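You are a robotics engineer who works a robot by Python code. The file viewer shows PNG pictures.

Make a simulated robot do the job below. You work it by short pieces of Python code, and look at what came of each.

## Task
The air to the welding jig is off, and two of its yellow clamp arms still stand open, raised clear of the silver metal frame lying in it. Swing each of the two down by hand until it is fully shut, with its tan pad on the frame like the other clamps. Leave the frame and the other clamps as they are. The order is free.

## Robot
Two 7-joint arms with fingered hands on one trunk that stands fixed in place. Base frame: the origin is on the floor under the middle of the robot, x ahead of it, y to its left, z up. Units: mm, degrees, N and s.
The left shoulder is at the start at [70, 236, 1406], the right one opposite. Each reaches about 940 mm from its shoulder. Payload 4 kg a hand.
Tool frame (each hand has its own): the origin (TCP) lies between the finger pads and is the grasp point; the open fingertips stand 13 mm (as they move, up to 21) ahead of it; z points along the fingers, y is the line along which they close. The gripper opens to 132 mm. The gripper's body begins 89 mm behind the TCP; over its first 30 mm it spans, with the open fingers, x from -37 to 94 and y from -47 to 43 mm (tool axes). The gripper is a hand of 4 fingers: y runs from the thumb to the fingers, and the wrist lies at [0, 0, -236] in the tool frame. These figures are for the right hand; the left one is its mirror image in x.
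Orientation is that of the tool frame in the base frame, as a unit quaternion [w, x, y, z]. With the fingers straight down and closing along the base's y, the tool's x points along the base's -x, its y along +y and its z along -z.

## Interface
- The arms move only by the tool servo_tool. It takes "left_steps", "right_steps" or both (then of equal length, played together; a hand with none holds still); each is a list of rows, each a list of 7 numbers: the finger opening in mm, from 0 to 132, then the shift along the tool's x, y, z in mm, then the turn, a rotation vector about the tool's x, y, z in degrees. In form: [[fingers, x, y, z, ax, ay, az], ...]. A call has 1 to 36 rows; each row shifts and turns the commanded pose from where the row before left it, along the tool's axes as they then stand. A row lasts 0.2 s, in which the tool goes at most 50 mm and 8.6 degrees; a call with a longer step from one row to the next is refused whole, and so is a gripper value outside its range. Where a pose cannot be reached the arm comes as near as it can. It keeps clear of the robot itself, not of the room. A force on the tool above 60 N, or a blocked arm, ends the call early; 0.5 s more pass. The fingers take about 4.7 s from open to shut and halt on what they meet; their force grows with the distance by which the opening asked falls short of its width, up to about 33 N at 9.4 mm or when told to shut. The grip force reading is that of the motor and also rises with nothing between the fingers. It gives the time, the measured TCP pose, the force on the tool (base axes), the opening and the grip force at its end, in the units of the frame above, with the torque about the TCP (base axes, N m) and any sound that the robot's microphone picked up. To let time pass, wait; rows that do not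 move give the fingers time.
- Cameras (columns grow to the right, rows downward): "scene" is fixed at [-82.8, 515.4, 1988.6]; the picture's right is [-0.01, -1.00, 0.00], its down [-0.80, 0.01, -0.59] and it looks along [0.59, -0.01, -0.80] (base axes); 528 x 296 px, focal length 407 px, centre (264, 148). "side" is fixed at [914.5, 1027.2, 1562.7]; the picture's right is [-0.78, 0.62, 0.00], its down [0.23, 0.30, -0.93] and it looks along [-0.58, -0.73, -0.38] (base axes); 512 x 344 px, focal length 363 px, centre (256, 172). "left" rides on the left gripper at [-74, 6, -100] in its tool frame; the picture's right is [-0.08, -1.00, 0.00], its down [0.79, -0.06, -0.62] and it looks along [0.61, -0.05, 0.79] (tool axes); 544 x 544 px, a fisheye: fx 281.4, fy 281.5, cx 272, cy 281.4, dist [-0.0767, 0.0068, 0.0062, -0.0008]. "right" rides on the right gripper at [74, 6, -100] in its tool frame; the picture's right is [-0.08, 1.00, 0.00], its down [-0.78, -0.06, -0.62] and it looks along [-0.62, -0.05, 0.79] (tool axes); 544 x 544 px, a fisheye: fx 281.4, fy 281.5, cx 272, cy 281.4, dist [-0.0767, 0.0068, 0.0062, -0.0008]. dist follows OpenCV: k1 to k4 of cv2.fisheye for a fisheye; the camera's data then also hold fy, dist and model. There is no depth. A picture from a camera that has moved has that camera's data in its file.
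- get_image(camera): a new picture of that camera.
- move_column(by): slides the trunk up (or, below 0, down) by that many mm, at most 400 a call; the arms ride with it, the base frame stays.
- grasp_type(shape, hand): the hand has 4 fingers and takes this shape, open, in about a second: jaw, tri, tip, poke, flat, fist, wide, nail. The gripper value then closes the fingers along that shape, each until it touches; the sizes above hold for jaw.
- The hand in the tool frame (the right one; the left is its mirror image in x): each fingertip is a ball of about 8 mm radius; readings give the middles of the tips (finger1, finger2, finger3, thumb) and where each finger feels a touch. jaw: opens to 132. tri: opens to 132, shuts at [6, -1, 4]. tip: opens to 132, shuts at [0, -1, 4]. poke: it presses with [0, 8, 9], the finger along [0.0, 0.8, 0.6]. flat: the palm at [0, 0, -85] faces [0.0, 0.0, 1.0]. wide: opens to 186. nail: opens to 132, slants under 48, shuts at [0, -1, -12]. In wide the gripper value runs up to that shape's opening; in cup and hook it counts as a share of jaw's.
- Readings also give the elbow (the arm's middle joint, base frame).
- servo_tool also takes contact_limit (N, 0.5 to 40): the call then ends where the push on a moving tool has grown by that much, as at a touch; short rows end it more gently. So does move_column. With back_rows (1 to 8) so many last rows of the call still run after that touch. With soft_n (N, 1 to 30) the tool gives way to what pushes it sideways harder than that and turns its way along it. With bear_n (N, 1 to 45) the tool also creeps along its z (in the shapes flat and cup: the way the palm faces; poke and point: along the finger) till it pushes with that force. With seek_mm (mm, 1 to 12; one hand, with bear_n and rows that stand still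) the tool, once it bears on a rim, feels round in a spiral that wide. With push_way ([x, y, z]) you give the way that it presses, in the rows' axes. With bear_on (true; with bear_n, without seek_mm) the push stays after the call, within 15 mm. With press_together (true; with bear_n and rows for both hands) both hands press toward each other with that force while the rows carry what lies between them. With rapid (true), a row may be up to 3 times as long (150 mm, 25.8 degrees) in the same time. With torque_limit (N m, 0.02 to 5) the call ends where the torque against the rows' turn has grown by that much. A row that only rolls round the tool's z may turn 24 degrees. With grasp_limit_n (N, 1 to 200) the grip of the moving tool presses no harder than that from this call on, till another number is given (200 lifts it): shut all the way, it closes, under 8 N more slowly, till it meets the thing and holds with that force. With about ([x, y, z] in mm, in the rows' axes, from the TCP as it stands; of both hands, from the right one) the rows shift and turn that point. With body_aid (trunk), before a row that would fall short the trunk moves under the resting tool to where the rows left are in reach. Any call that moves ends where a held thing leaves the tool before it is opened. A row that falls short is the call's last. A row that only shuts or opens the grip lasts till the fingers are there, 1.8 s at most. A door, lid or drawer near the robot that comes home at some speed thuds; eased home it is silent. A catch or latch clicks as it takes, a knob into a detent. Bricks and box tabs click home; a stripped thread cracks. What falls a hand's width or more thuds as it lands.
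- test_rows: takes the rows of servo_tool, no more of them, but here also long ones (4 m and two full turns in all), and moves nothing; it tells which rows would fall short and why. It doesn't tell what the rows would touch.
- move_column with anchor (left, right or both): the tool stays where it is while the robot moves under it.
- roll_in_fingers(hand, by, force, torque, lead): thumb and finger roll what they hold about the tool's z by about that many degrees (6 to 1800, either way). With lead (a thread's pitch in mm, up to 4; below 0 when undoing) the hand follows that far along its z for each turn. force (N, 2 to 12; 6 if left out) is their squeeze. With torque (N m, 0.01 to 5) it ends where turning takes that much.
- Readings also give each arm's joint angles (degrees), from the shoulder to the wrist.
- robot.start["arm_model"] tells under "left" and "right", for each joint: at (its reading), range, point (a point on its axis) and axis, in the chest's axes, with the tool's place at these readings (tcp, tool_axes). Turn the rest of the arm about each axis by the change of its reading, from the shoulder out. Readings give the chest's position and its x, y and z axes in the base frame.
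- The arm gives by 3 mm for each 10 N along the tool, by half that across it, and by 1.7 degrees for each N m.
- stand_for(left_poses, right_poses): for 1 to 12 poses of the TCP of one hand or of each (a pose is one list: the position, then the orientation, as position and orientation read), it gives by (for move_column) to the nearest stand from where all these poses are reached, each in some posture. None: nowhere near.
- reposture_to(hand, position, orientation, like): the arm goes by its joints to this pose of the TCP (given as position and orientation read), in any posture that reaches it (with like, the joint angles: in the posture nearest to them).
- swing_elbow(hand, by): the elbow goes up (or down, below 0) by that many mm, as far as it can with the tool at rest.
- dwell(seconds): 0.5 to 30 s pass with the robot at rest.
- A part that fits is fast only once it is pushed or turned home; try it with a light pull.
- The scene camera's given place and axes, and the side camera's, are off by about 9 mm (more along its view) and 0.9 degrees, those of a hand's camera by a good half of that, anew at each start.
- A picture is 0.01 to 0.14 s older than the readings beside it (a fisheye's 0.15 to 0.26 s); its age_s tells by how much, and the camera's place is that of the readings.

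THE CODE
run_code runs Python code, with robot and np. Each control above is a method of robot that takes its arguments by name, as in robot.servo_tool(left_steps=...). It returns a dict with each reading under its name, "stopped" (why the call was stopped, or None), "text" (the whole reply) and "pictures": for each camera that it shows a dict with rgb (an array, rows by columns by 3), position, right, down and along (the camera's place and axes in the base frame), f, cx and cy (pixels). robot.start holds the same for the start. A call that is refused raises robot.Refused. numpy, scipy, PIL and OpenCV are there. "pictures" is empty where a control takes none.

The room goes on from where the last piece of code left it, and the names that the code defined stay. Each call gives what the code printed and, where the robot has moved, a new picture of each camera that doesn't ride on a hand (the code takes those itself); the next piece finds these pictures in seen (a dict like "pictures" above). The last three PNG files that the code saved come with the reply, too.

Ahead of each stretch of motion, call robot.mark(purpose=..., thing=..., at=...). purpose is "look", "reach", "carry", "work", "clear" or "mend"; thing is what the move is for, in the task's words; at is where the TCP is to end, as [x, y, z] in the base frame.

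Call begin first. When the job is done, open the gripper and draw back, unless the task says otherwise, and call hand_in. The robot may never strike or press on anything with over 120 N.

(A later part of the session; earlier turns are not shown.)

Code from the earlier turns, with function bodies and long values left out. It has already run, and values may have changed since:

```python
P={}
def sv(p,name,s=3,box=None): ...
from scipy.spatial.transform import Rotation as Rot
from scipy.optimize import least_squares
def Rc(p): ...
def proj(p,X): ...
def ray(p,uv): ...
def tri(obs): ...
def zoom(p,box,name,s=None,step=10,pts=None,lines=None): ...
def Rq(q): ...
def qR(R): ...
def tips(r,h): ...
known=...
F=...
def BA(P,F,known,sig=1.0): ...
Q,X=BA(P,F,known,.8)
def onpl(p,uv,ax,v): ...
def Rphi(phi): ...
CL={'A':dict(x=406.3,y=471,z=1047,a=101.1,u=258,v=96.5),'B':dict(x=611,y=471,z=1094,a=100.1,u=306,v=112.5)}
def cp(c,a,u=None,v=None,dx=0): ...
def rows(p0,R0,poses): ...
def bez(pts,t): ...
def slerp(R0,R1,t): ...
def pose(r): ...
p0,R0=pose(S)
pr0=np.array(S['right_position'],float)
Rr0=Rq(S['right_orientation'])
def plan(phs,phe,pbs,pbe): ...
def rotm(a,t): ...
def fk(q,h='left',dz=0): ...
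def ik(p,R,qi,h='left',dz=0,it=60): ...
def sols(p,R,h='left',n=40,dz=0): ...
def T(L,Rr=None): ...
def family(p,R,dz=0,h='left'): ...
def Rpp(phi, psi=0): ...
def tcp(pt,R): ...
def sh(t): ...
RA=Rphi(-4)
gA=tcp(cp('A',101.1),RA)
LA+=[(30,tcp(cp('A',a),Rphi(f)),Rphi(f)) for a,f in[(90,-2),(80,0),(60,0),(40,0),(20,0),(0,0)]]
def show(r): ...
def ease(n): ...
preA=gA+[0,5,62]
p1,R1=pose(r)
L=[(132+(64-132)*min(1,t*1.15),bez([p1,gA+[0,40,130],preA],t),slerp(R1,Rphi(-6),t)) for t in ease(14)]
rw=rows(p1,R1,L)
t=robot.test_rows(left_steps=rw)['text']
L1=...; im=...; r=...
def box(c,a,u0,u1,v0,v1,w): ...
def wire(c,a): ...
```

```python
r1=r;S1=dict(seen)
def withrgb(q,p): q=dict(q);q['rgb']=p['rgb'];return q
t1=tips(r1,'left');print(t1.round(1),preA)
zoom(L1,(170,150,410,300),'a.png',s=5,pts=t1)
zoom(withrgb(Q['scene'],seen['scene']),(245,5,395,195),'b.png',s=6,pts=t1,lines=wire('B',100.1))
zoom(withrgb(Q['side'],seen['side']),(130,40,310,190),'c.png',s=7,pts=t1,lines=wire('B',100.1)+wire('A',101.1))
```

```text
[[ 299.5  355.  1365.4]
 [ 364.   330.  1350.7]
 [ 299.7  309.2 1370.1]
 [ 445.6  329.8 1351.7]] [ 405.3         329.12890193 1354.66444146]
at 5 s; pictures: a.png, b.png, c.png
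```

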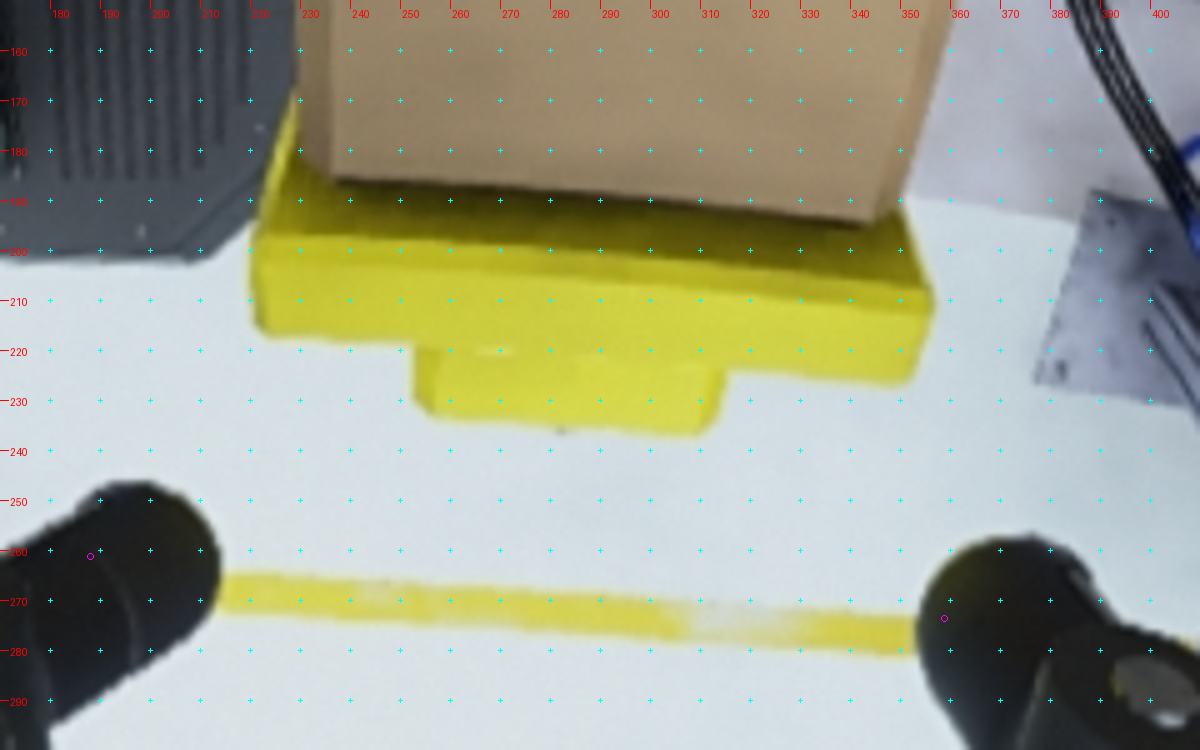

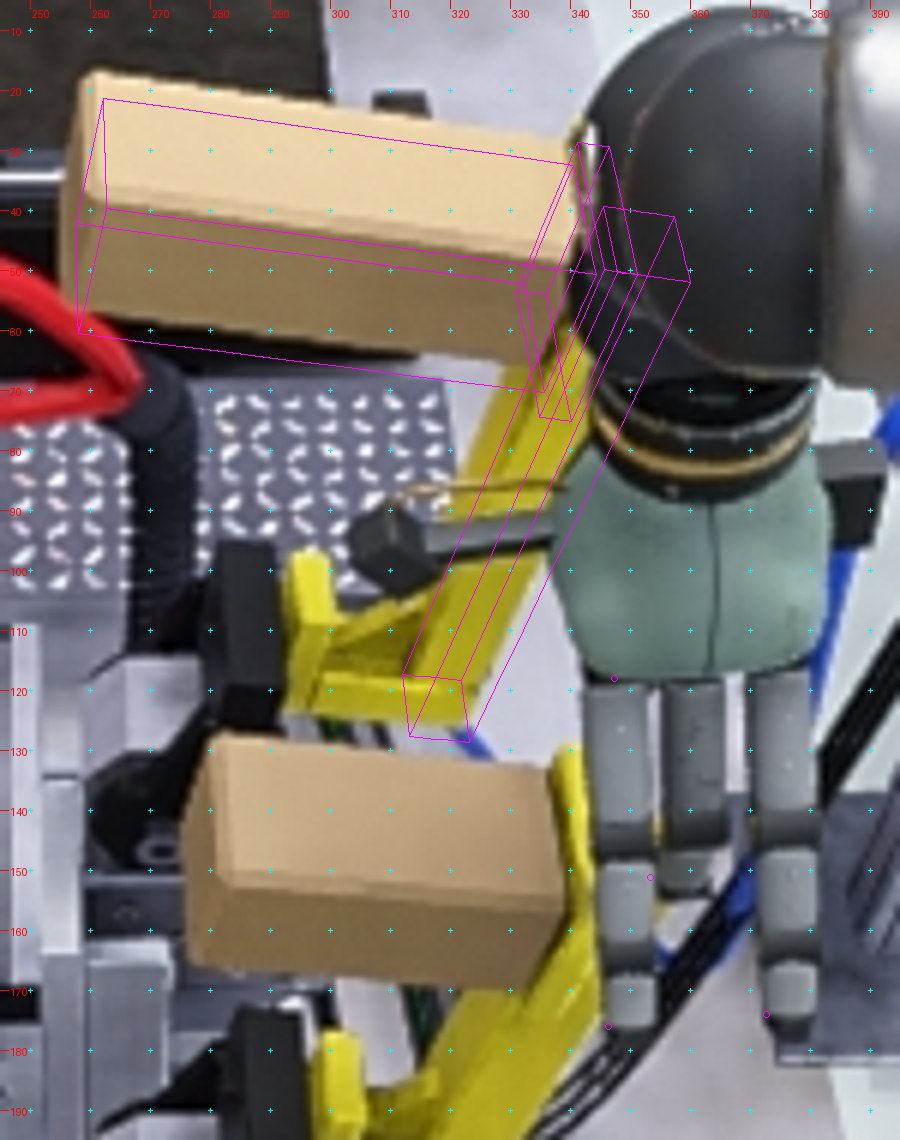

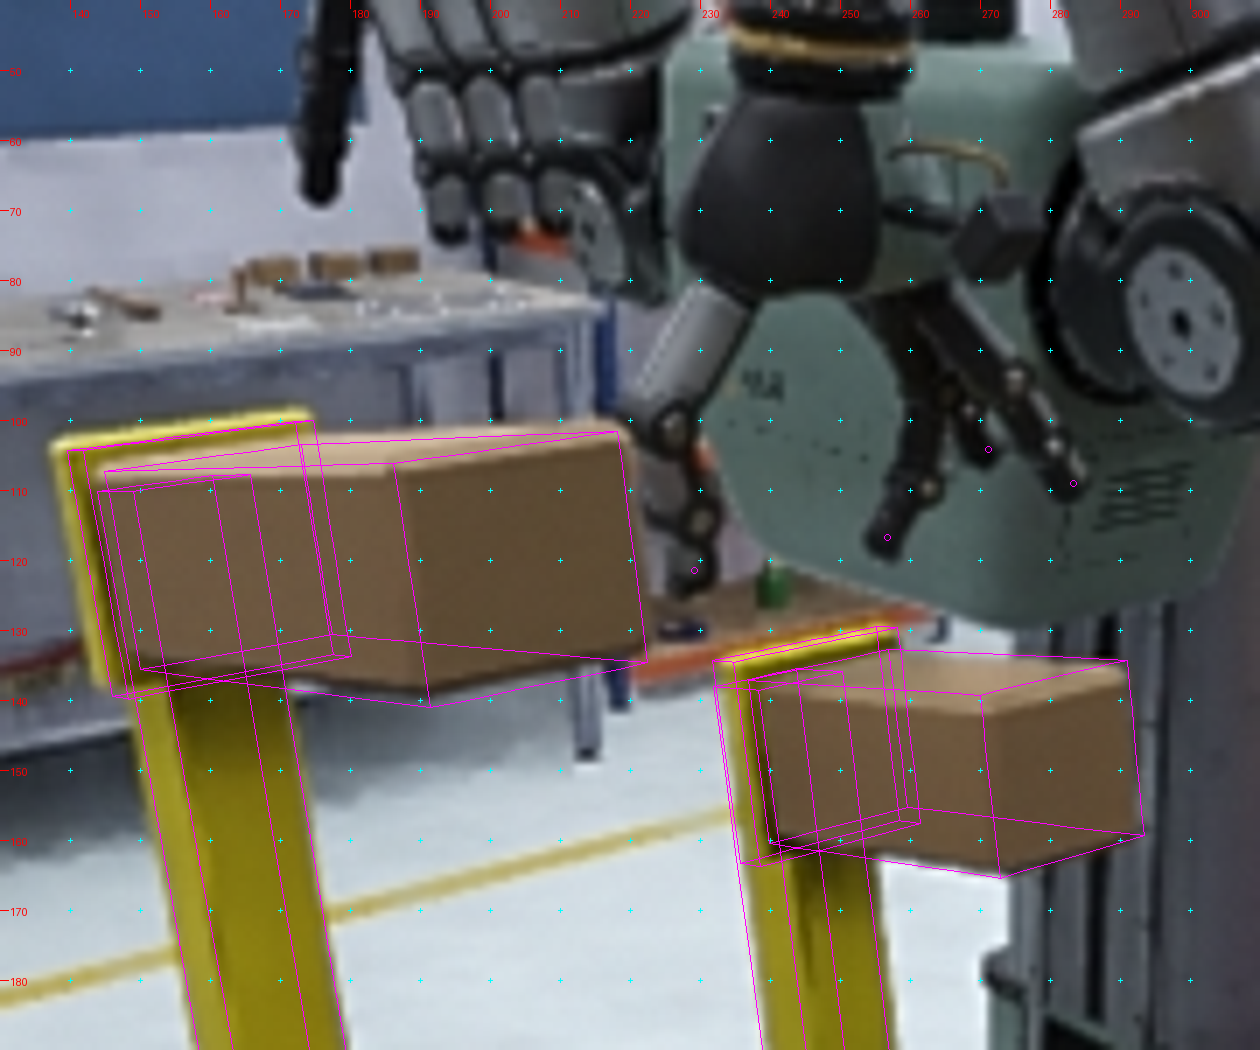

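```python
def adj(p,d):
    q=dict(p);M=Rc(p);R=M@Rot.from_rotvec(np.radians(d[3:])).as_matrix()
    q['position']=p['position']+M@d[:3];q['right'],q['down'],q['along']=R.T;return q
def base(c): return c.rstrip('0123456789')
MC=['scene','side','left','right']
def BA(P,F,known,sig=1.0,pr=lambda n:True):
    names=list(F)
    X0=np.array([tri([(P[c],uv) for c,uv in F[n].items()])[0] for n in names])
    def mk(x): return {c:adj(P[c],x[6*MC.index(base(c)):][:6]) for c in P}
    by={c:[(i,F[n][c]) for i,n in enumerate(names) if c in F[n]] for c in P}
    def res(x):
        Q=mk(x);X=x[24:].reshape(-1,3);r=[]
        for i,c in enumerate(MC):
            s=1 if c in('scene','side') else .55
            r+=list(x[6*i:6*i+3]/(np.array([5,5,9])*s))+list(x[6*i+3:6*i+6]/(.55*s))
        for c,o in by.items():
            if o: r+=list(((proj(Q[c],X[[i for i,_ in o]])-np.array([u for _,u in o]))/sig).ravel())
        for c,Xi,uv in known: r+=list((proj(Q[c],Xi)[0]-uv)/sig)
        return np.array(r)
    o=least_squares(res,np.r_[np.zeros(24),X0.ravel()],loss='soft_l1',f_scale=2)
    Q=mk(o.x);X=o.x[24:].reshape(-1,3)
    print(o.x[:24].reshape(-1,6).round(2))
    for n,Xi in zip(names,X):
        if pr(n): print(n,Xi.round(1),[float(np.linalg.norm(proj(Q[c],Xi)[0]-uv).round(1)) for c,uv in F[n].items()])
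    print([ tuple((proj(Q[c],Xi)[0]-uv).round(1).tolist()) for c,Xi,uv in known])
    return Q,dict(zip(names,X)),dict(zip(MC,o.x[:24].reshape(4,6)))
P['left1']=L1
known+=[('left1',t1[1],(196,264)),('left1',t1[3],(372,276)),('side',t1[3],(229,121.3)),('side',t1[1],(256.3,116.8)),('side',t1[0],(282.5,108.7)),('scene',t1[0],(350,176)),('scene',t1[2],(376.3,174))]
F['Ap++']['left1']=(357,210);F['Ap-+']['left1']=(220.5,198);F['Ap+-']['left1']=(353,227);F['Ap--']['left1']=(221.5,217)
F['Atip-']['left1']=(253,233.5);F['Atip+']['left1']=(312.5,237.3)
F['Bpad t+']=dict(scene=(259.5,16.5),side=(187,106))
F['Bpad t-']=dict(scene=(259.5,37),side=(219,100.5))
F['Bpad b-']=dict(scene=(255.5,56.5),side=(223,132.5))
Q,X,D=BA(P,F,known,.8)
xa=(X['Ap++'][0]+X['Ap-+'][0])/2; xb=(X['Bpad t+'][0]+X['Bpad t-'][0])/2; xc=X['Cs1'][0]
print(xa,xb,xc)
for hw in(46,50):
  print('A hub',onpl(Q['side'],(263.5,262),0,xa+hw),onpl(Q['scene'],(275,225),0,xa-hw))
  print('B hub',onpl(Q['side'],(182,282),0,xb+hw),onpl(Q['scene'],(271.5,147),0,xb-hw))
  print('C hub',onpl(Q['side'],(307,254.3),0,xc+hw),onpl(Q['scene'],(278.5,293),0,xc-hw))
print(tri([(Q['scene'],(271.5,147)),(Q['left1'],(416.5,63))]))
```

```text
[[-1.8   6.44 23.94 -0.37  0.66  0.2 ]
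 [-2.62 -2.3  18.74  0.1   0.03 -0.27]
 [-4.81 -1.07  4.03  0.16 -0.18 -0.14]
 [-1.14  0.15 -1.38  0.12 -0.03  0.08]]
Cs1 [ 256.8  778.8 1134.6] [0.1, 0.0, 0.1]
Cs2 [ 256.9  751.1 1135.3] [0.0, 0.1, 0.1]
Ds1 [  73.2  768.8 1198.2] [0.1, 0.1]
Ds2 [  74.8  740.9 1198.5] [0.1, 0.1]
Cr+ [ 275.7  536.2 1130.3] [0.4, 0.7, 0.7]
Cr- [ 236.   535.1 1128.9] [0.5, 0.6, 0.2]
Dr+ [  91.1  535.4 1189.8] [0.3, 0.3]
Dr- [  50.9  535.2 1190.3] [0.2, 0.1]
Ap++ [ 439.6  349.4 1323.7] [0.8, 0.8, 0.1, 0.5, 0.3]
Ap-+ [ 371.4  349.3 1323.5] [1.2, 1.4, 1.4, 0.3, 0.2]
Ap+- [ 440.2  337.9 1322.4] [0.4, 0.6, 0.1, 0.6, 0.4]
Ap-- [ 371.3  336.9 1321. ] [0.6, 0.2, 0.2, 0.1]
Apad t+ [ 435.6  469.3 1339.1] [0.9, 0.4, 0.9]
Apad t- [ 375.6  467.4 1336.4] [0.1, 0.5, 1.1]
Apad b- [ 376.9  476.8 1287.6] [0.4, 0.5, 0.8]
Apad b+ [ 434.9  478.5 1287.8] [0.2, 0.4]
Ar- [ 387.8  354.6 1090.9] [0.1, 0.0]
Ar+ [ 425.4  353.3 1092.9] [0.3, 0.4]
Atip- [ 387.4  313.8 1301.1] [0.9, 0.3, 0.2]
Atip+ [ 424.2  314.7 1301.9] [0.6, 0.2, 0.1]
Bp-+ [ 575.3  330.8 1416.4] [0.7, 0.4]
Bb++ [ 633.7  419.7 1213.3] [0.5, 1.6, 0.9]
Bb-+ [ 592.   418.5 1212.4] [1.4, 1.3, 2.2]
Ab++ [ 426.   416.8 1165.4] [0.7, 0.7]
Dhub+ [ 126.2  473.8 1071.5] [0.2, 0.2]
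Chead++ [ 282.7  491.  1052.3] [0.6, 0.9, 0.7]
Chead+- [ 283.1  453.3 1048.8] [0.5, 1.0, 0.9]
Chead-- [ 230.5  452.1 1045.2] [0.9, 0.9, 0.2]
Bpad t+ [ 642.3  506.3 1442.2] [1.5, 0.9]
Bpad t- [ 581.7  505.9 1442.3] [0.3, 0.3]
Bpad b- [ 582.2  514.9 1390.5] [0.2, 0.1]
[(0.1, -0.2), (-0.4, -0.5), (-0.9, -0.2), (0.6, -0.7), (-0.5, -0.1), (-1.1, 0.1), (-1.0, -0.1), (-0.2, 0.0), (0.3, -0.6), (-0.5, 0.7), (-0.5, 0.1), (-0.1, 0.0), (0.5, 0.4), (-0.7, 0.5), (-0.2, 0.4)]
405.54428101136386 611.963076635941 256.75819739174756
A hub [ 451.5  470.1 1045.8] [ 359.5  472.9 1050.2]
B hub [ 658.   468.5 1090. ] [ 566.   475.1 1091.7]
C hub [ 302.8  469.1 1002.9] [210.8 469.3 999.9]
A hub [ 455.5  474.9 1050.3] [ 355.5  473.3 1058.6]
B hub [ 662.   477.3 1097.6] [ 562.   475.4 1097.2]
C hub [ 306.8  472.7 1006.6] [ 206.8  470.  1013.4]
(array([ 572.3,  475.6, 1084.8]), [array([-0.3, -0.4]), array([-0.8,  0.3])])
at 5 s; pictures: none, as the robot has not moved
```

```python
CL['A'].update(x=405.5,y=474,z=1050,a=100.75,u=260,v=97.5)
CL['B'].update(x=612,y=475,z=1094.5,a=100.1)
pc,Rcm=L[-1][1],L[-1][2]   # commanded pose
def go(L,test=True,**kw):
    global pc,Rcm
    rw=rows(pc,Rcm,L)
    if test:
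        t=robot.test_rows(left_steps=rw)['text']
        if 'every row' not in t: print(t);return None
    r=robot.servo_tool(left_steps=rw,**kw);show(r)
    pc,Rcm=(L[-1][1],L[-1][2]) if not r['stopped'] else pose(r)
    return r
def hand():
    return adj(robot.get_image(camera='left')['pictures']['left'],D['left'])
RA=Rphi(-3);gA=tcp(cp('A',100.75),RA);print(gA)
robot.mark(purpose='reach',thing='near open yellow clamp arm',at=[float(x) for x in gA])
L=[(64 if t<.5 else 64-(t-.5)*28,bez([pc,(pc+gA)/2+[0,-7,5],gA],t),slerp(Rcm,RA,t*t)) for t in ease(6)]
r=go(L)
if r:
    im=hand();zoom(im,(120,100,440,380),'a.png',s=4,step=20,lines=wire('A',100.75),pts=np.r_[tips(r,'left'),[cp('A',100.75,dx=18),cp('A',100.75,dx=-18)]]);print(tips(r,'left').round(1))
    ri=adj(robot.get_image(camera='right')['pictures']['right'],D['right']);zoom(ri,(414,120,544,260),'b.png',s=8,pts=tips(r,'left'))
```

```text
[ 404.5         329.95034866 1291.7448428 ]
clock: 6.6
left_position: [403.3, 328.9, 1290.7]
left_orientation: [-0.017, -0.705, 0.709, -0.019]
left_ft_force: [-0.5, -1.0, 0.4]
left_moment: [0.07, -0.01, -0.05]
left_gripper_width: 49.2
left_gripper_force: 0.0
left_shape: tip
left_fingertips: [[-22.8, 101.3, -11.2], [-0.6, 32.0, 5.1], [23.0, 100.7, -11.1], [0.2, -34.1, 3.0]]
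left_touch: [-, -, -, [-8.8, -38.4, -21.2]]
left_joint angles: [164.1, -17.7, 141.4, 127.1, 38.9, 45.5, -6.8]
left_elbow: [186.6, 147.8, 1723.2]
left joints allow a turn about the tool's z of: [0.0, -180.0]
trunk travel left (down, up): [-885.0, 55.0]
chest position: [2.7, 0.1, 1404.9]
[[ 302.1  352.8 1300.4]
 [ 371.3  329.4 1285.5]
 [ 302.4  307.1 1302.7]
 [ 437.4  328.4 1287.8]]
at 7 s; pictures: scene, side, a.png, b.png
```

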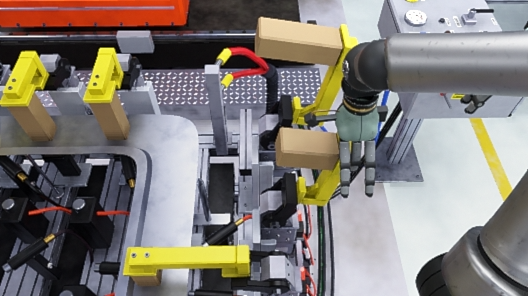

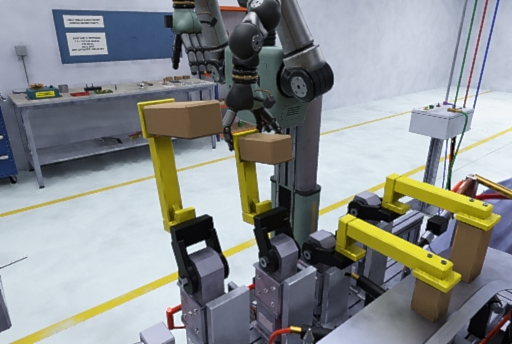

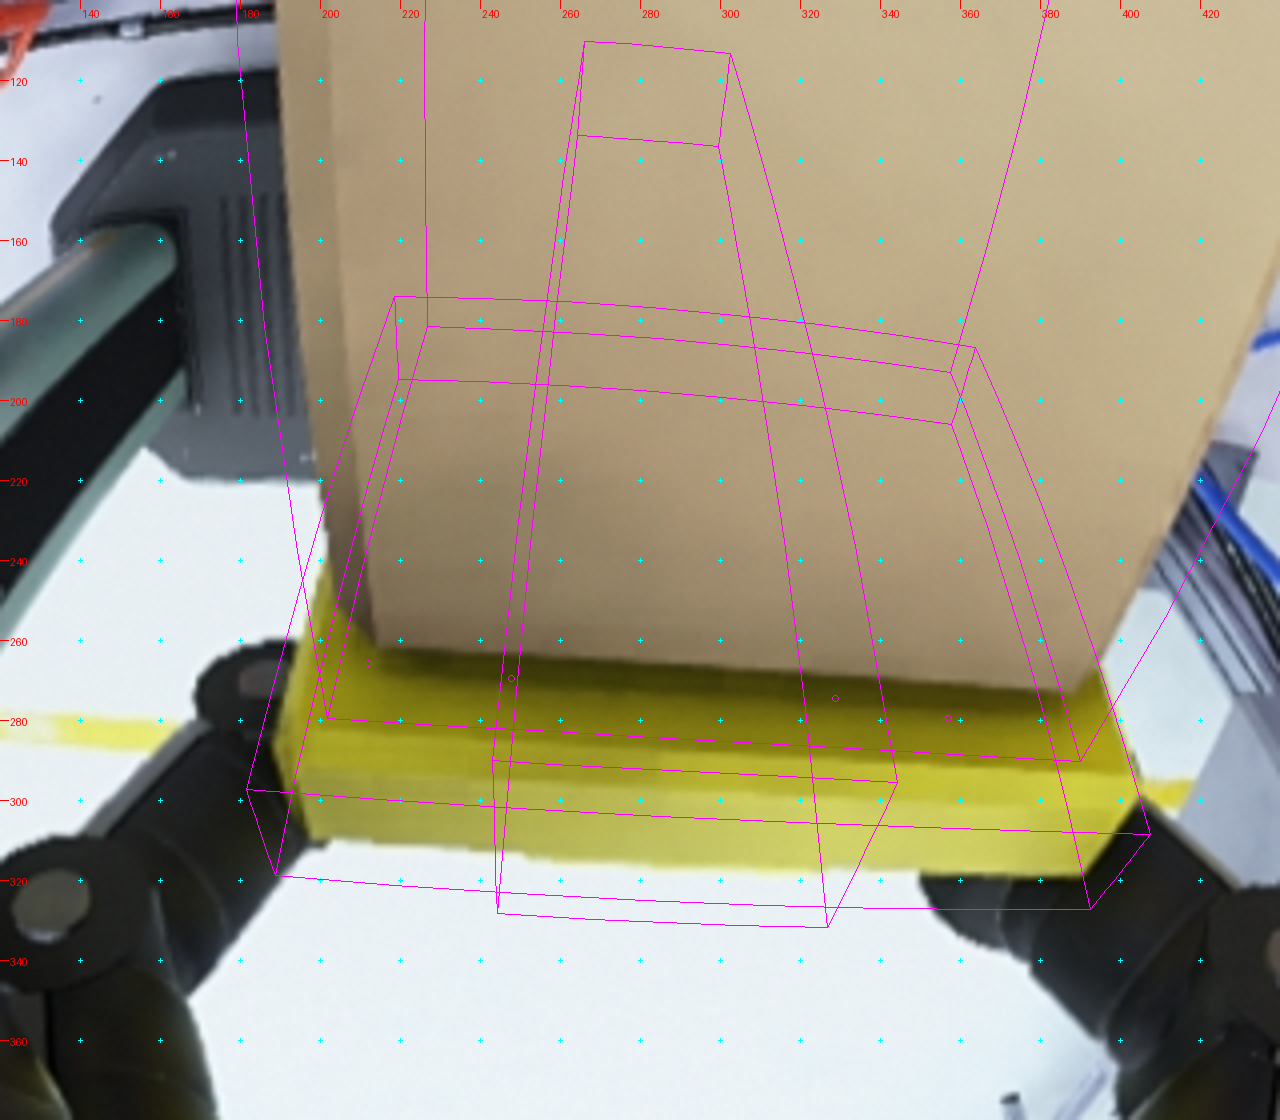

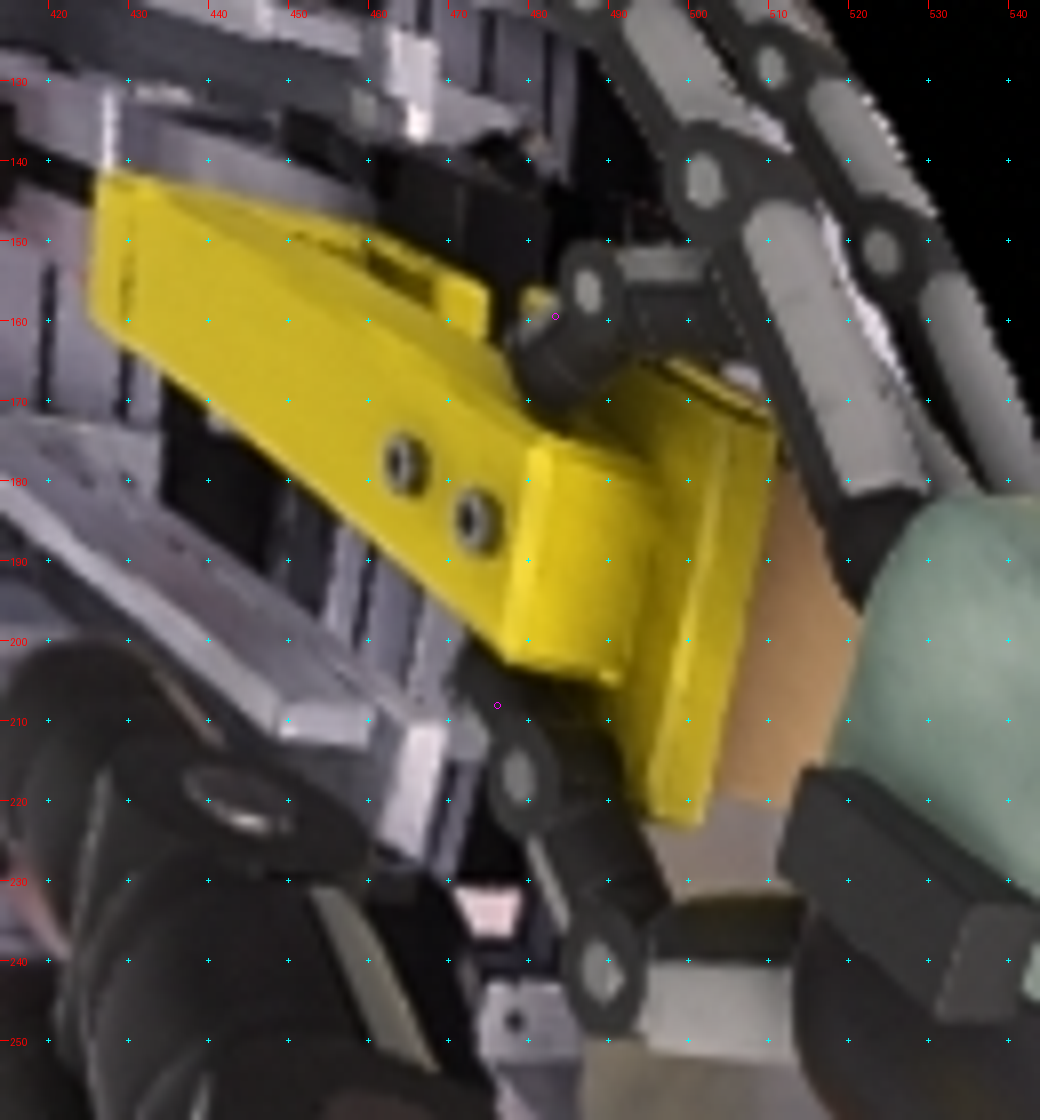

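```python
r=go([(0,pc,Rcm)],test=False)
print(tips(r,'left').round(1))
ri=adj(robot.get_image(camera='right')['pictures']['right'],D['right']);zoom(ri,(414,120,544,260),'b.png',s=7,pts=tips(r,'left'))
```

```text
clock: 8.3
left_position: [404.9, 327.6, 1289.1]
left_orientation: [-0.019, -0.704, 0.709, -0.018]
left_ft_force: [3.7, -1.5, -0.7]
left_mean force: [1.89, -1.65, 0.13]
left_moment: [0.08, 0.11, -0.12]
left_gripper_width: 31.9
left_gripper_force: 32.8
left_shape: tip
left_fingertips: [[-22.8, 91.8, -3.9], [-0.1, 20.5, 4.6], [23.3, 91.7, -3.3], [-0.6, -26.3, 2.3]]
left_touch: [-, [-0.4, 17.3, 5.3], -, [-0.4, -21.1, 2.9]]
left_joint angles: [163.9, -17.7, 141.5, 127.0, 38.9, 45.5, -6.8]
left_elbow: [188.4, 146.5, 1719.3]
left joints allow a turn about the tool's z of: [0.0, -180.0]
trunk travel left (down, up): [-885.0, 55.0]
chest position: [4.1, 0.6, 1405.2]
[[ 313.3  351.2 1291.9]
 [ 384.4  327.6 1284.5]
 [ 313.   305.2 1293.7]
 [ 431.2  327.9 1286.7]]
at 8 s; pictures: scene, side, b.png
```

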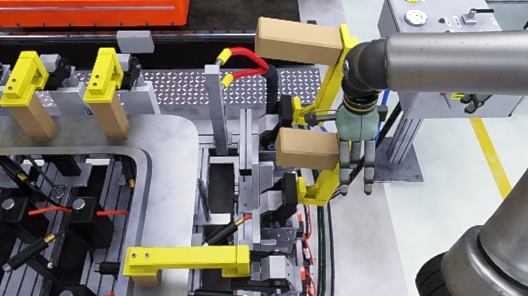

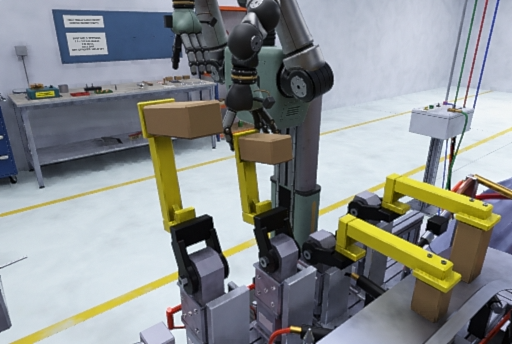

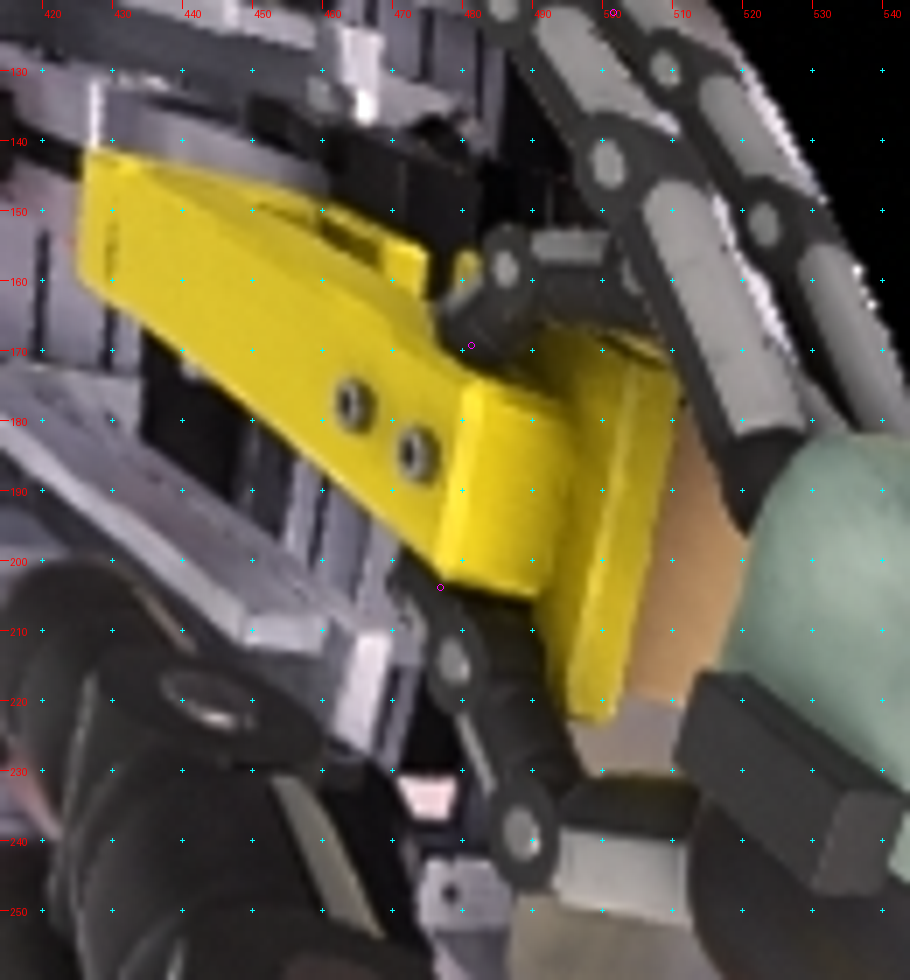

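```python
CL['A'].update(x=407,u=259.5,v=98.5)
def phA(a): return np.interp(a,[0,60,100.75],[0,0,-3])
robot.mark(purpose='work',thing='near open yellow clamp arm',at=[float(x) for x in tcp(cp('A',0),Rphi(0))])
def rep(c,r):
    t=tips(r,'left');m=(t[1]+t[3])/2;C=CL[c];d=m[1:]-[C['y'],C['z']];rr=np.linalg.norm(d);e=d/rr;f=np.array(r['left_ft_force'])[1:]
    print('pinch',m.round(1),'r',rr.round(1),'of',np.hypot(C['u'],C['v']).round(1),'angle',np.degrees(np.arctan2(d[1],d[0])-np.arctan2(C['v'],C['u'])).round(1),'F radial',(f@e).round(1),'F against',(f@[-e[1],e[0]]).round(1))
L=[(0,tcp(cp('A',a),Rphi(phA(a))),Rphi(phA(a))) for a in[99.5,97,94,90.5,86.5,82.5,78.5,74.5,71,68]]
r=go(L)
if r:
    rep('A',r)
    sd=adj(robot.get_image(camera='side')['pictures']['side'],D['side']);zoom(sd,(200,40,460,300),'a.png',s=4,step=20,lines=wire('A',68),pts=tips(r,'left'))
```

```text
clock: 10.8
left_position: [404.5, 471.8, 1331.7]
left_orientation: [-0.009, -0.703, 0.711, -0.009]
left_ft_force: [2.0, -15.4, -3.4]
left_moment: [-0.21, 0.07, 0.02]
left_gripper_width: 31.5
left_gripper_force: 33.1
left_shape: tip
left_fingertips: [[-22.9, 79.2, 3.1], [0.8, 21.7, 4.9], [23.0, 79.2, 2.4], [-0.6, -26.3, 2.3]]
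left_touch: [-, [-0.6, 17.0, 4.8], -, [-0.5, -21.2, 3.0]]
left_joint angles: [153.4, -7.6, 118.9, 110.9, 49.1, 52.2, -16.3]
left_elbow: [239.3, 219.6, 1709.7]
left joints allow a turn about the tool's z of: [160.0, -200.0]
trunk travel left (down, up): [-885.0, 55.0]
chest position: [3.6, -2.0, 1404.5]
pinch [ 406.8  471.6 1328.1] r 278.1 of 277.6 angle 69.7 F radial -3.3 F against 15.4
at 11 s; pictures: scene, side, a.png
```

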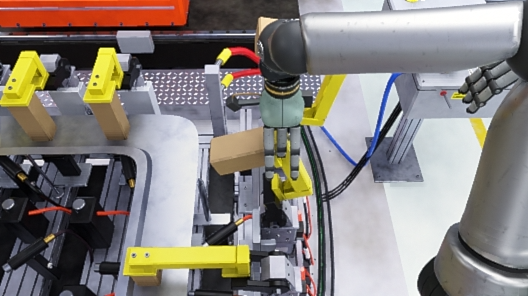

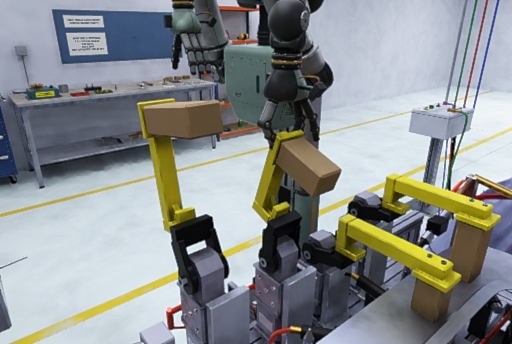

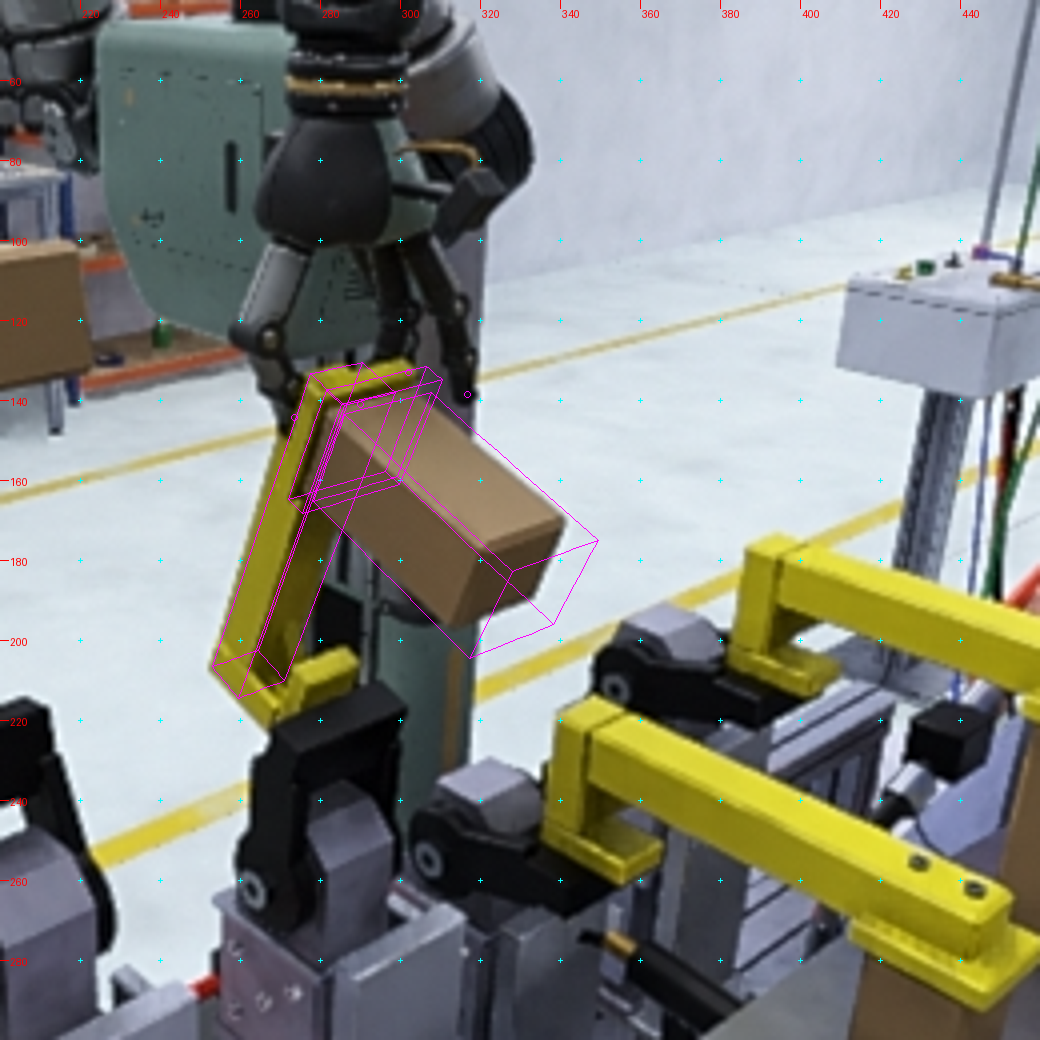

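```python
L=[(0,tcp(cp('A',a),Rphi(phA(a))),Rphi(phA(a))) for a in[66,63,59,55,51,47,43,39,35,31,27,23,19,15.5,12.5,10,8,6.5]]
r=go(L)
if r:
    rep('A',r)
    sd=adj(robot.get_image(camera='side')['pictures']['side'],D['side']);zoom(sd,(230,124,490,344),'a.png',s=5,step=20,lines=wire('A',8),pts=tips(r,'left'))
    im=hand();zoom(im,(0,0,544,544),'b.png',s=2,step=50,lines=wire('A',8))
```

```text
clock: 14.9
left_position: [405.0, 721.5, 1186.0]
left_orientation: [0.002, 0.708, -0.706, 0.003]
left_ft_force: [-1.2, -1.6, 6.6]
left_moment: [-0.17, 0.11, 0.02]
left_gripper_width: 32.0
left_gripper_force: 33.3
left_shape: tip
left_fingertips: [[-22.9, 79.2, 3.1], [0.8, 21.7, 4.9], [23.0, 79.2, 2.4], [0.0, -26.0, 3.5]]
left_touch: [-, [0.0, 18.4, 5.3], -, [-0.2, -20.0, 3.0]]
left_joint angles: [133.4, 32.0, 118.8, 73.5, 44.6, 48.4, -26.2]
left_elbow: [282.3, 443.6, 1587.4]
left joints allow a turn about the tool's z of: [170.0, -240.0]
trunk travel left (down, up): [-885.0, 55.0]
chest position: [3.3, 2.7, 1403.6]
pinch [ 407.2  721.1 1181.8] r 280.0 of 277.6 angle 7.3 F radial 1.7 F against 6.6
at 15 s; pictures: scene, side, a.png, b.png
```

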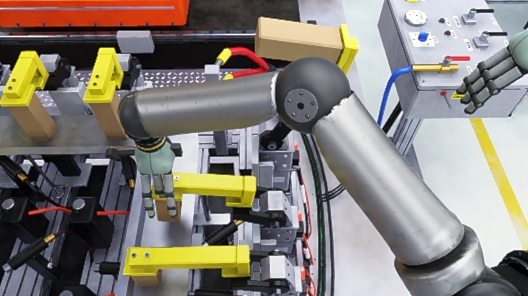

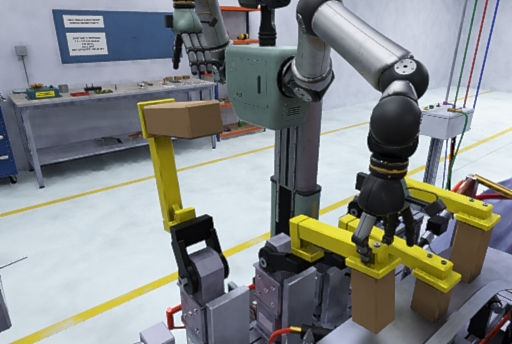

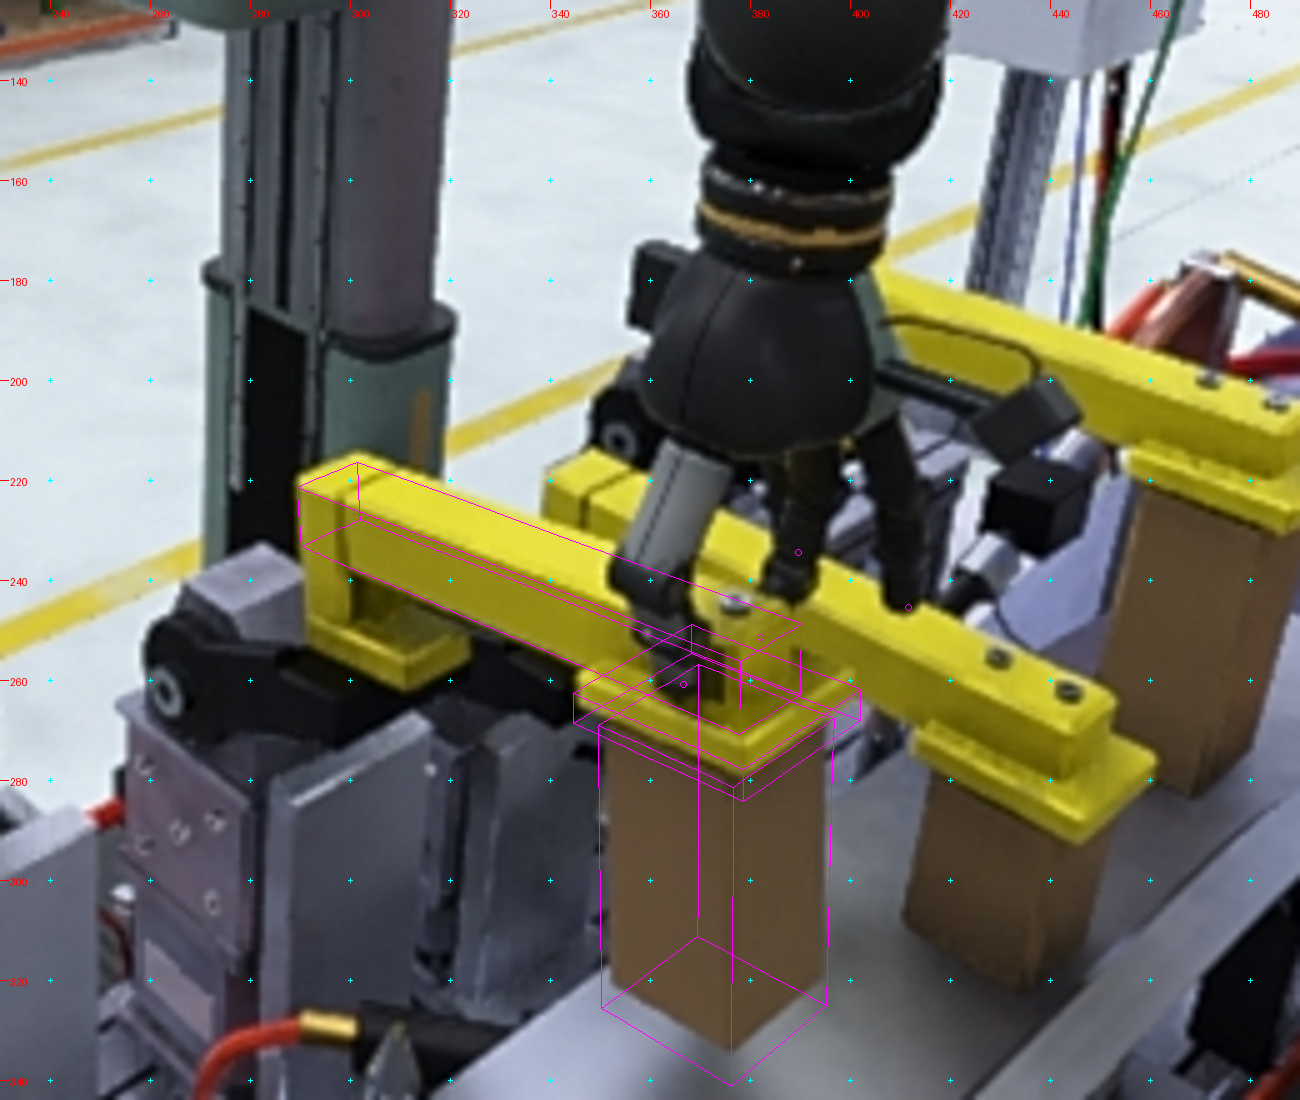

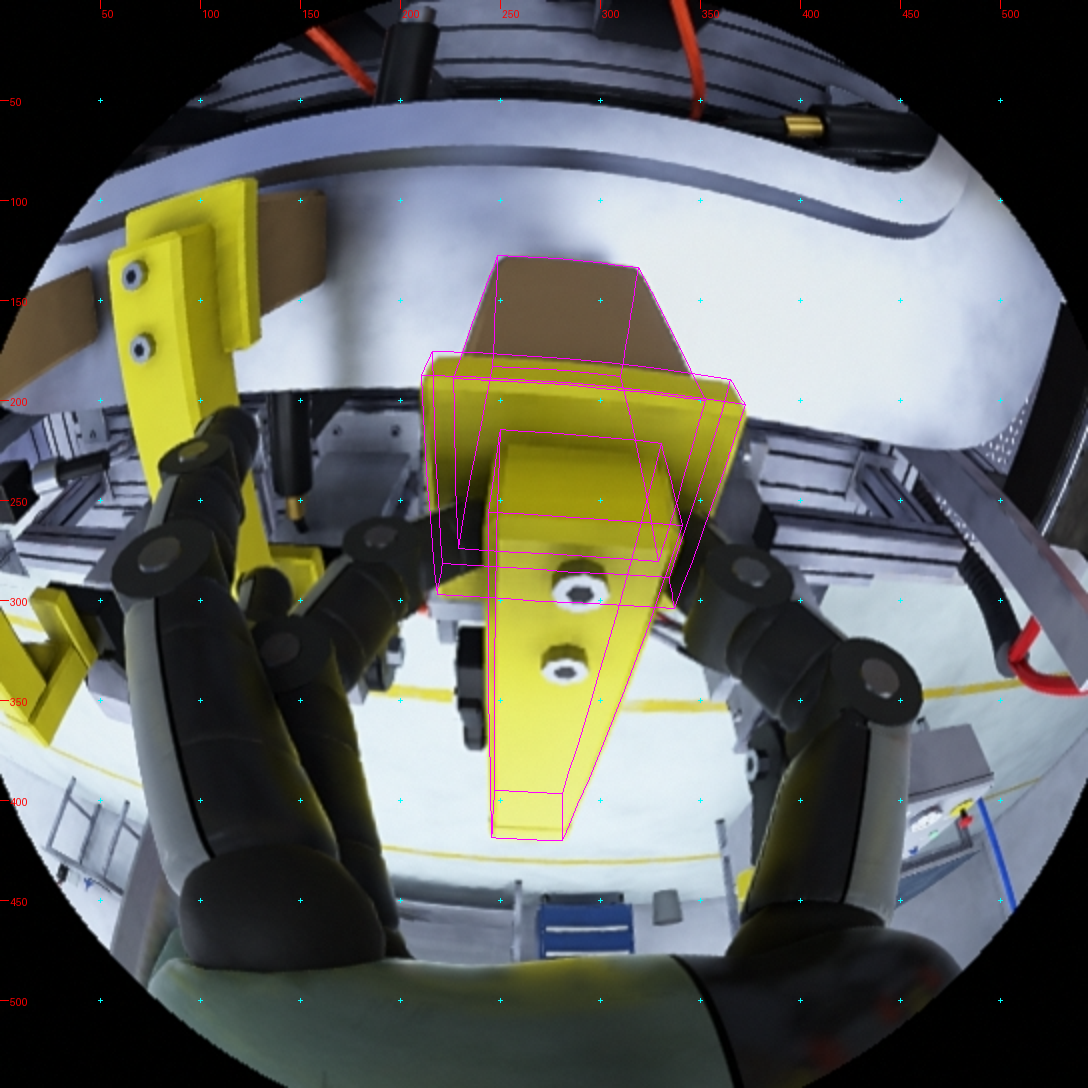

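```python
L=[(0,tcp(cp('A',a),Rphi(0)),Rphi(0)) for a in[5.5,4.5,3.5,2.5,1.5,.7,0,-.6,-1.2,-1.8,-2.4,-3,-3.6,-4.2]]
r=go(L,contact_limit=18)
if r:
    rep('A',r)
    sd=adj(robot.get_image(camera='side')['pictures']['side'],D['side']);zoom(sd,(250,164,510,344),'a.png',s=5,step=20)
    im=hand();zoom(im,(0,0,544,544),'b.png',s=2,step=50,lines=wire('A',0))
```

```text
clock: 17.7
left_position: [407.6, 734.2, 1158.1]
left_orientation: [0.003, 0.707, -0.707, 0.001]
left_ft_force: [-2.3, -2.5, 4.9]
left_moment: [-0.1, 0.06, 0.04]
left_gripper_width: 33.2
left_gripper_force: 33.0
left_shape: tip
left_fingertips: [[-22.9, 79.2, 3.1], [0.5, 24.0, 3.2], [23.0, 79.2, 2.4], [0.5, -24.6, 2.1]]
left_touch: [-, [-0.2, 18.4, 4.4], -, [0.1, -18.6, 2.1]]
left_joint angles: [129.6, 35.5, 121.0, 69.5, 44.2, 47.6, -26.1]
left_elbow: [285.4, 459.5, 1562.9]
left joints allow a turn about the tool's z of: [170.0, -240.0]
trunk travel left (down, up): [-885.0, 55.0]
chest position: [2.7, 2.3, 1405.1]
stopped in row 12 (left hand): the force on the tool changed by as much as was asked; the commanded pose now lies on the row's line, as far along as the tool got
pinch [ 407.9  733.7 1155.5] r 280.3 of 277.6 angle 1.3 F radial -0.5 F against 5.5
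at 18 s; pictures: scene, side, a.png, b.png
```

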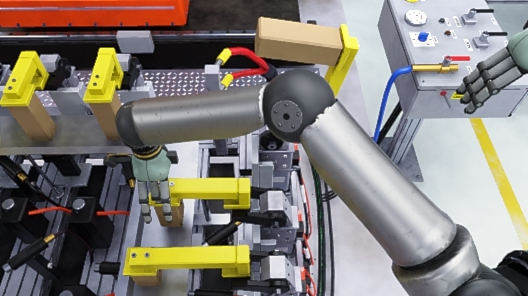

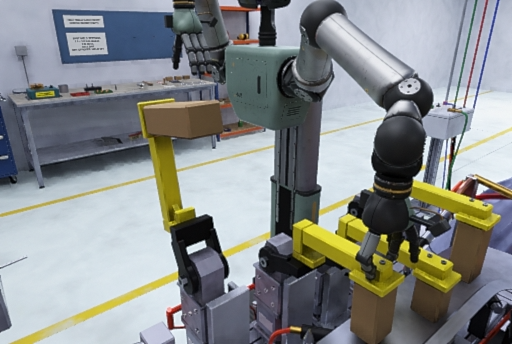

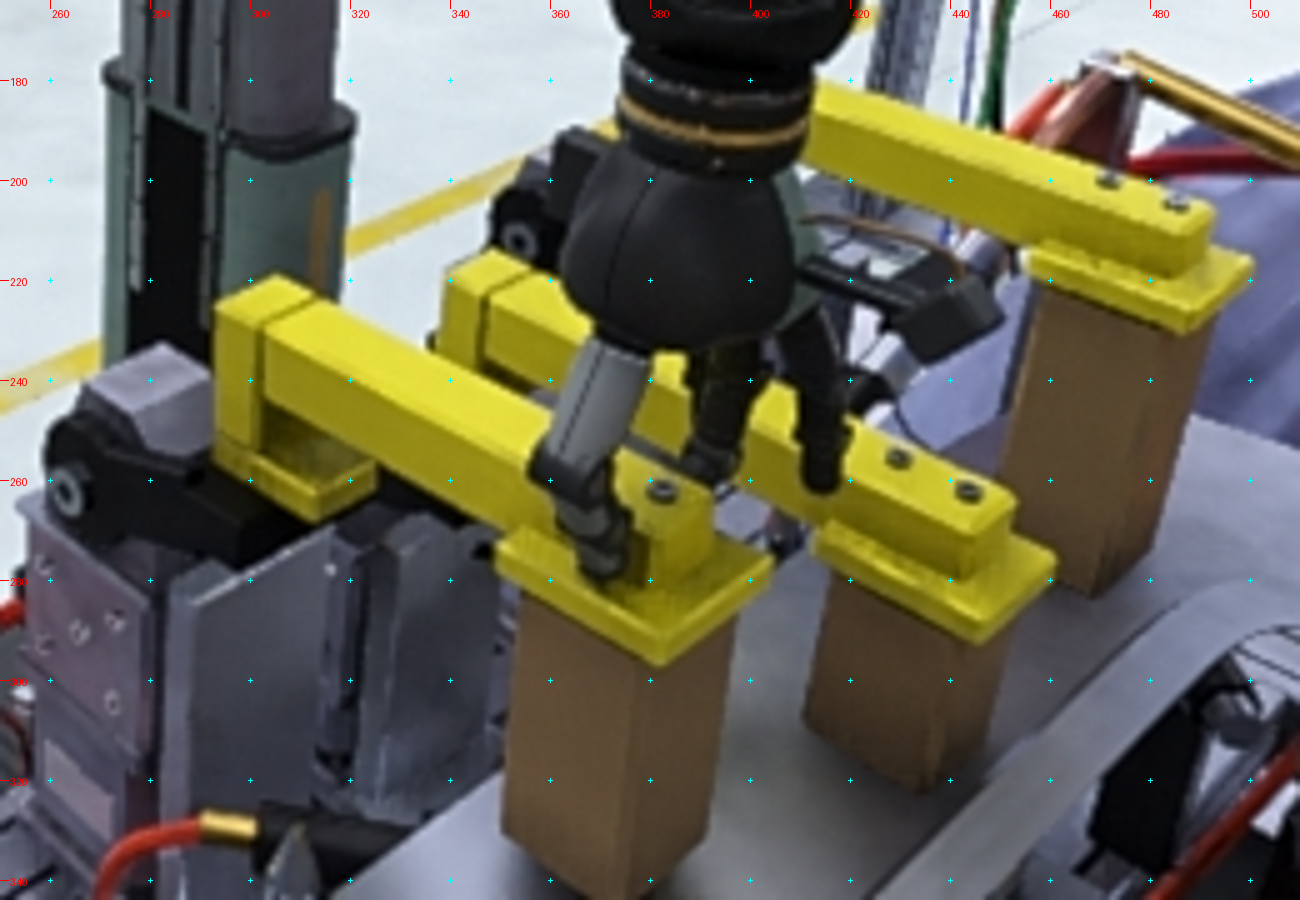

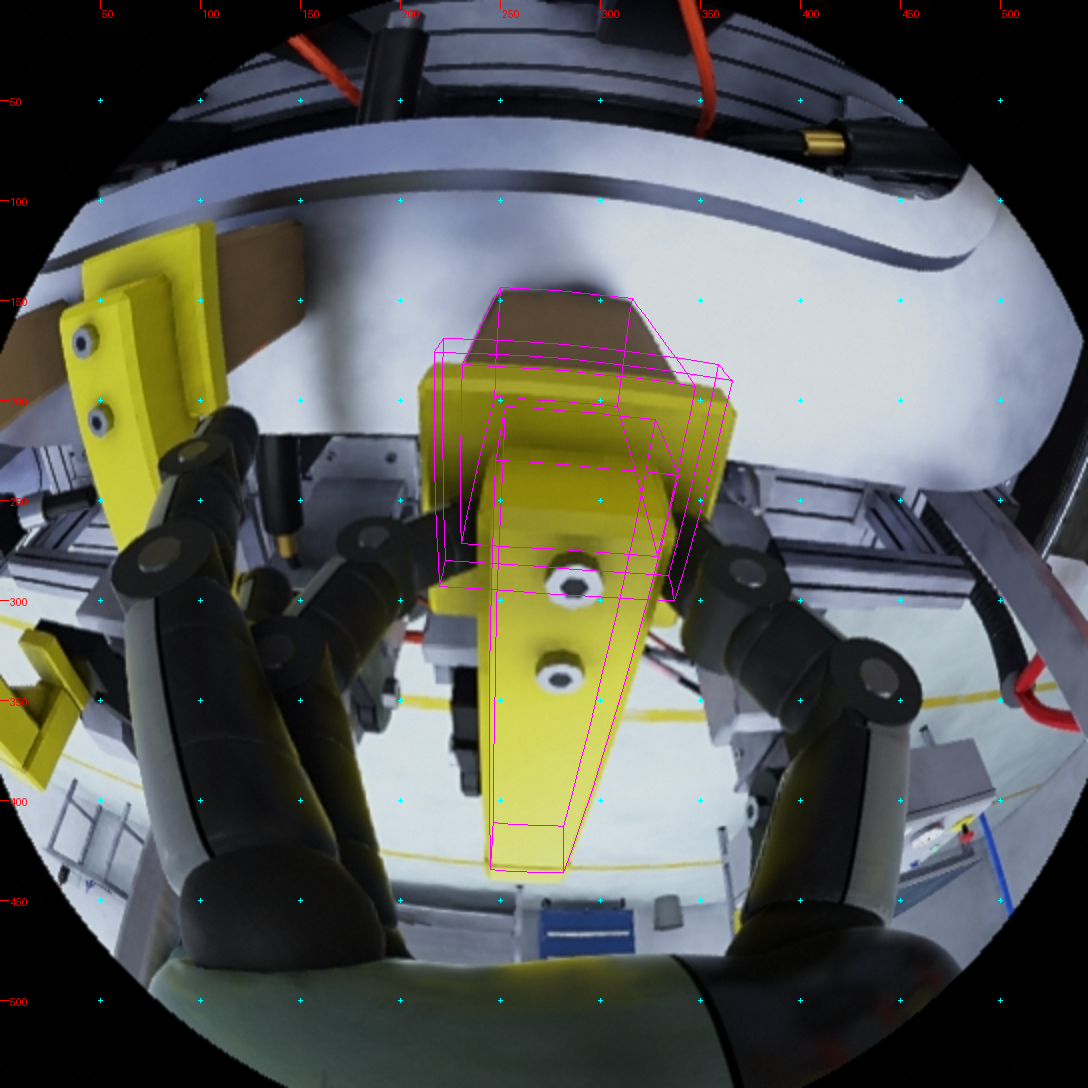

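```python
rA=r
def avg(c,n=4):
    ps=[robot.get_image(camera=c)['pictures'][c] for i in range(n)]
    p=dict(ps[-1]);p['rgb']=np.mean([q['rgb'] for q in ps],0).astype(np.uint8);return p
L2=avg('left');sd2=avg('side');sc2=avg('scene')
zoom(sd2,(280,205,470,344),'a.png',s=7)
zoom(sc2,(115,165,305,296),'b.png',s=7)
zoom(L2,(10,90,390,450),'c.png',s=3,step=20)
```

```text
at 18 s; pictures: a.png, b.png, c.png
```

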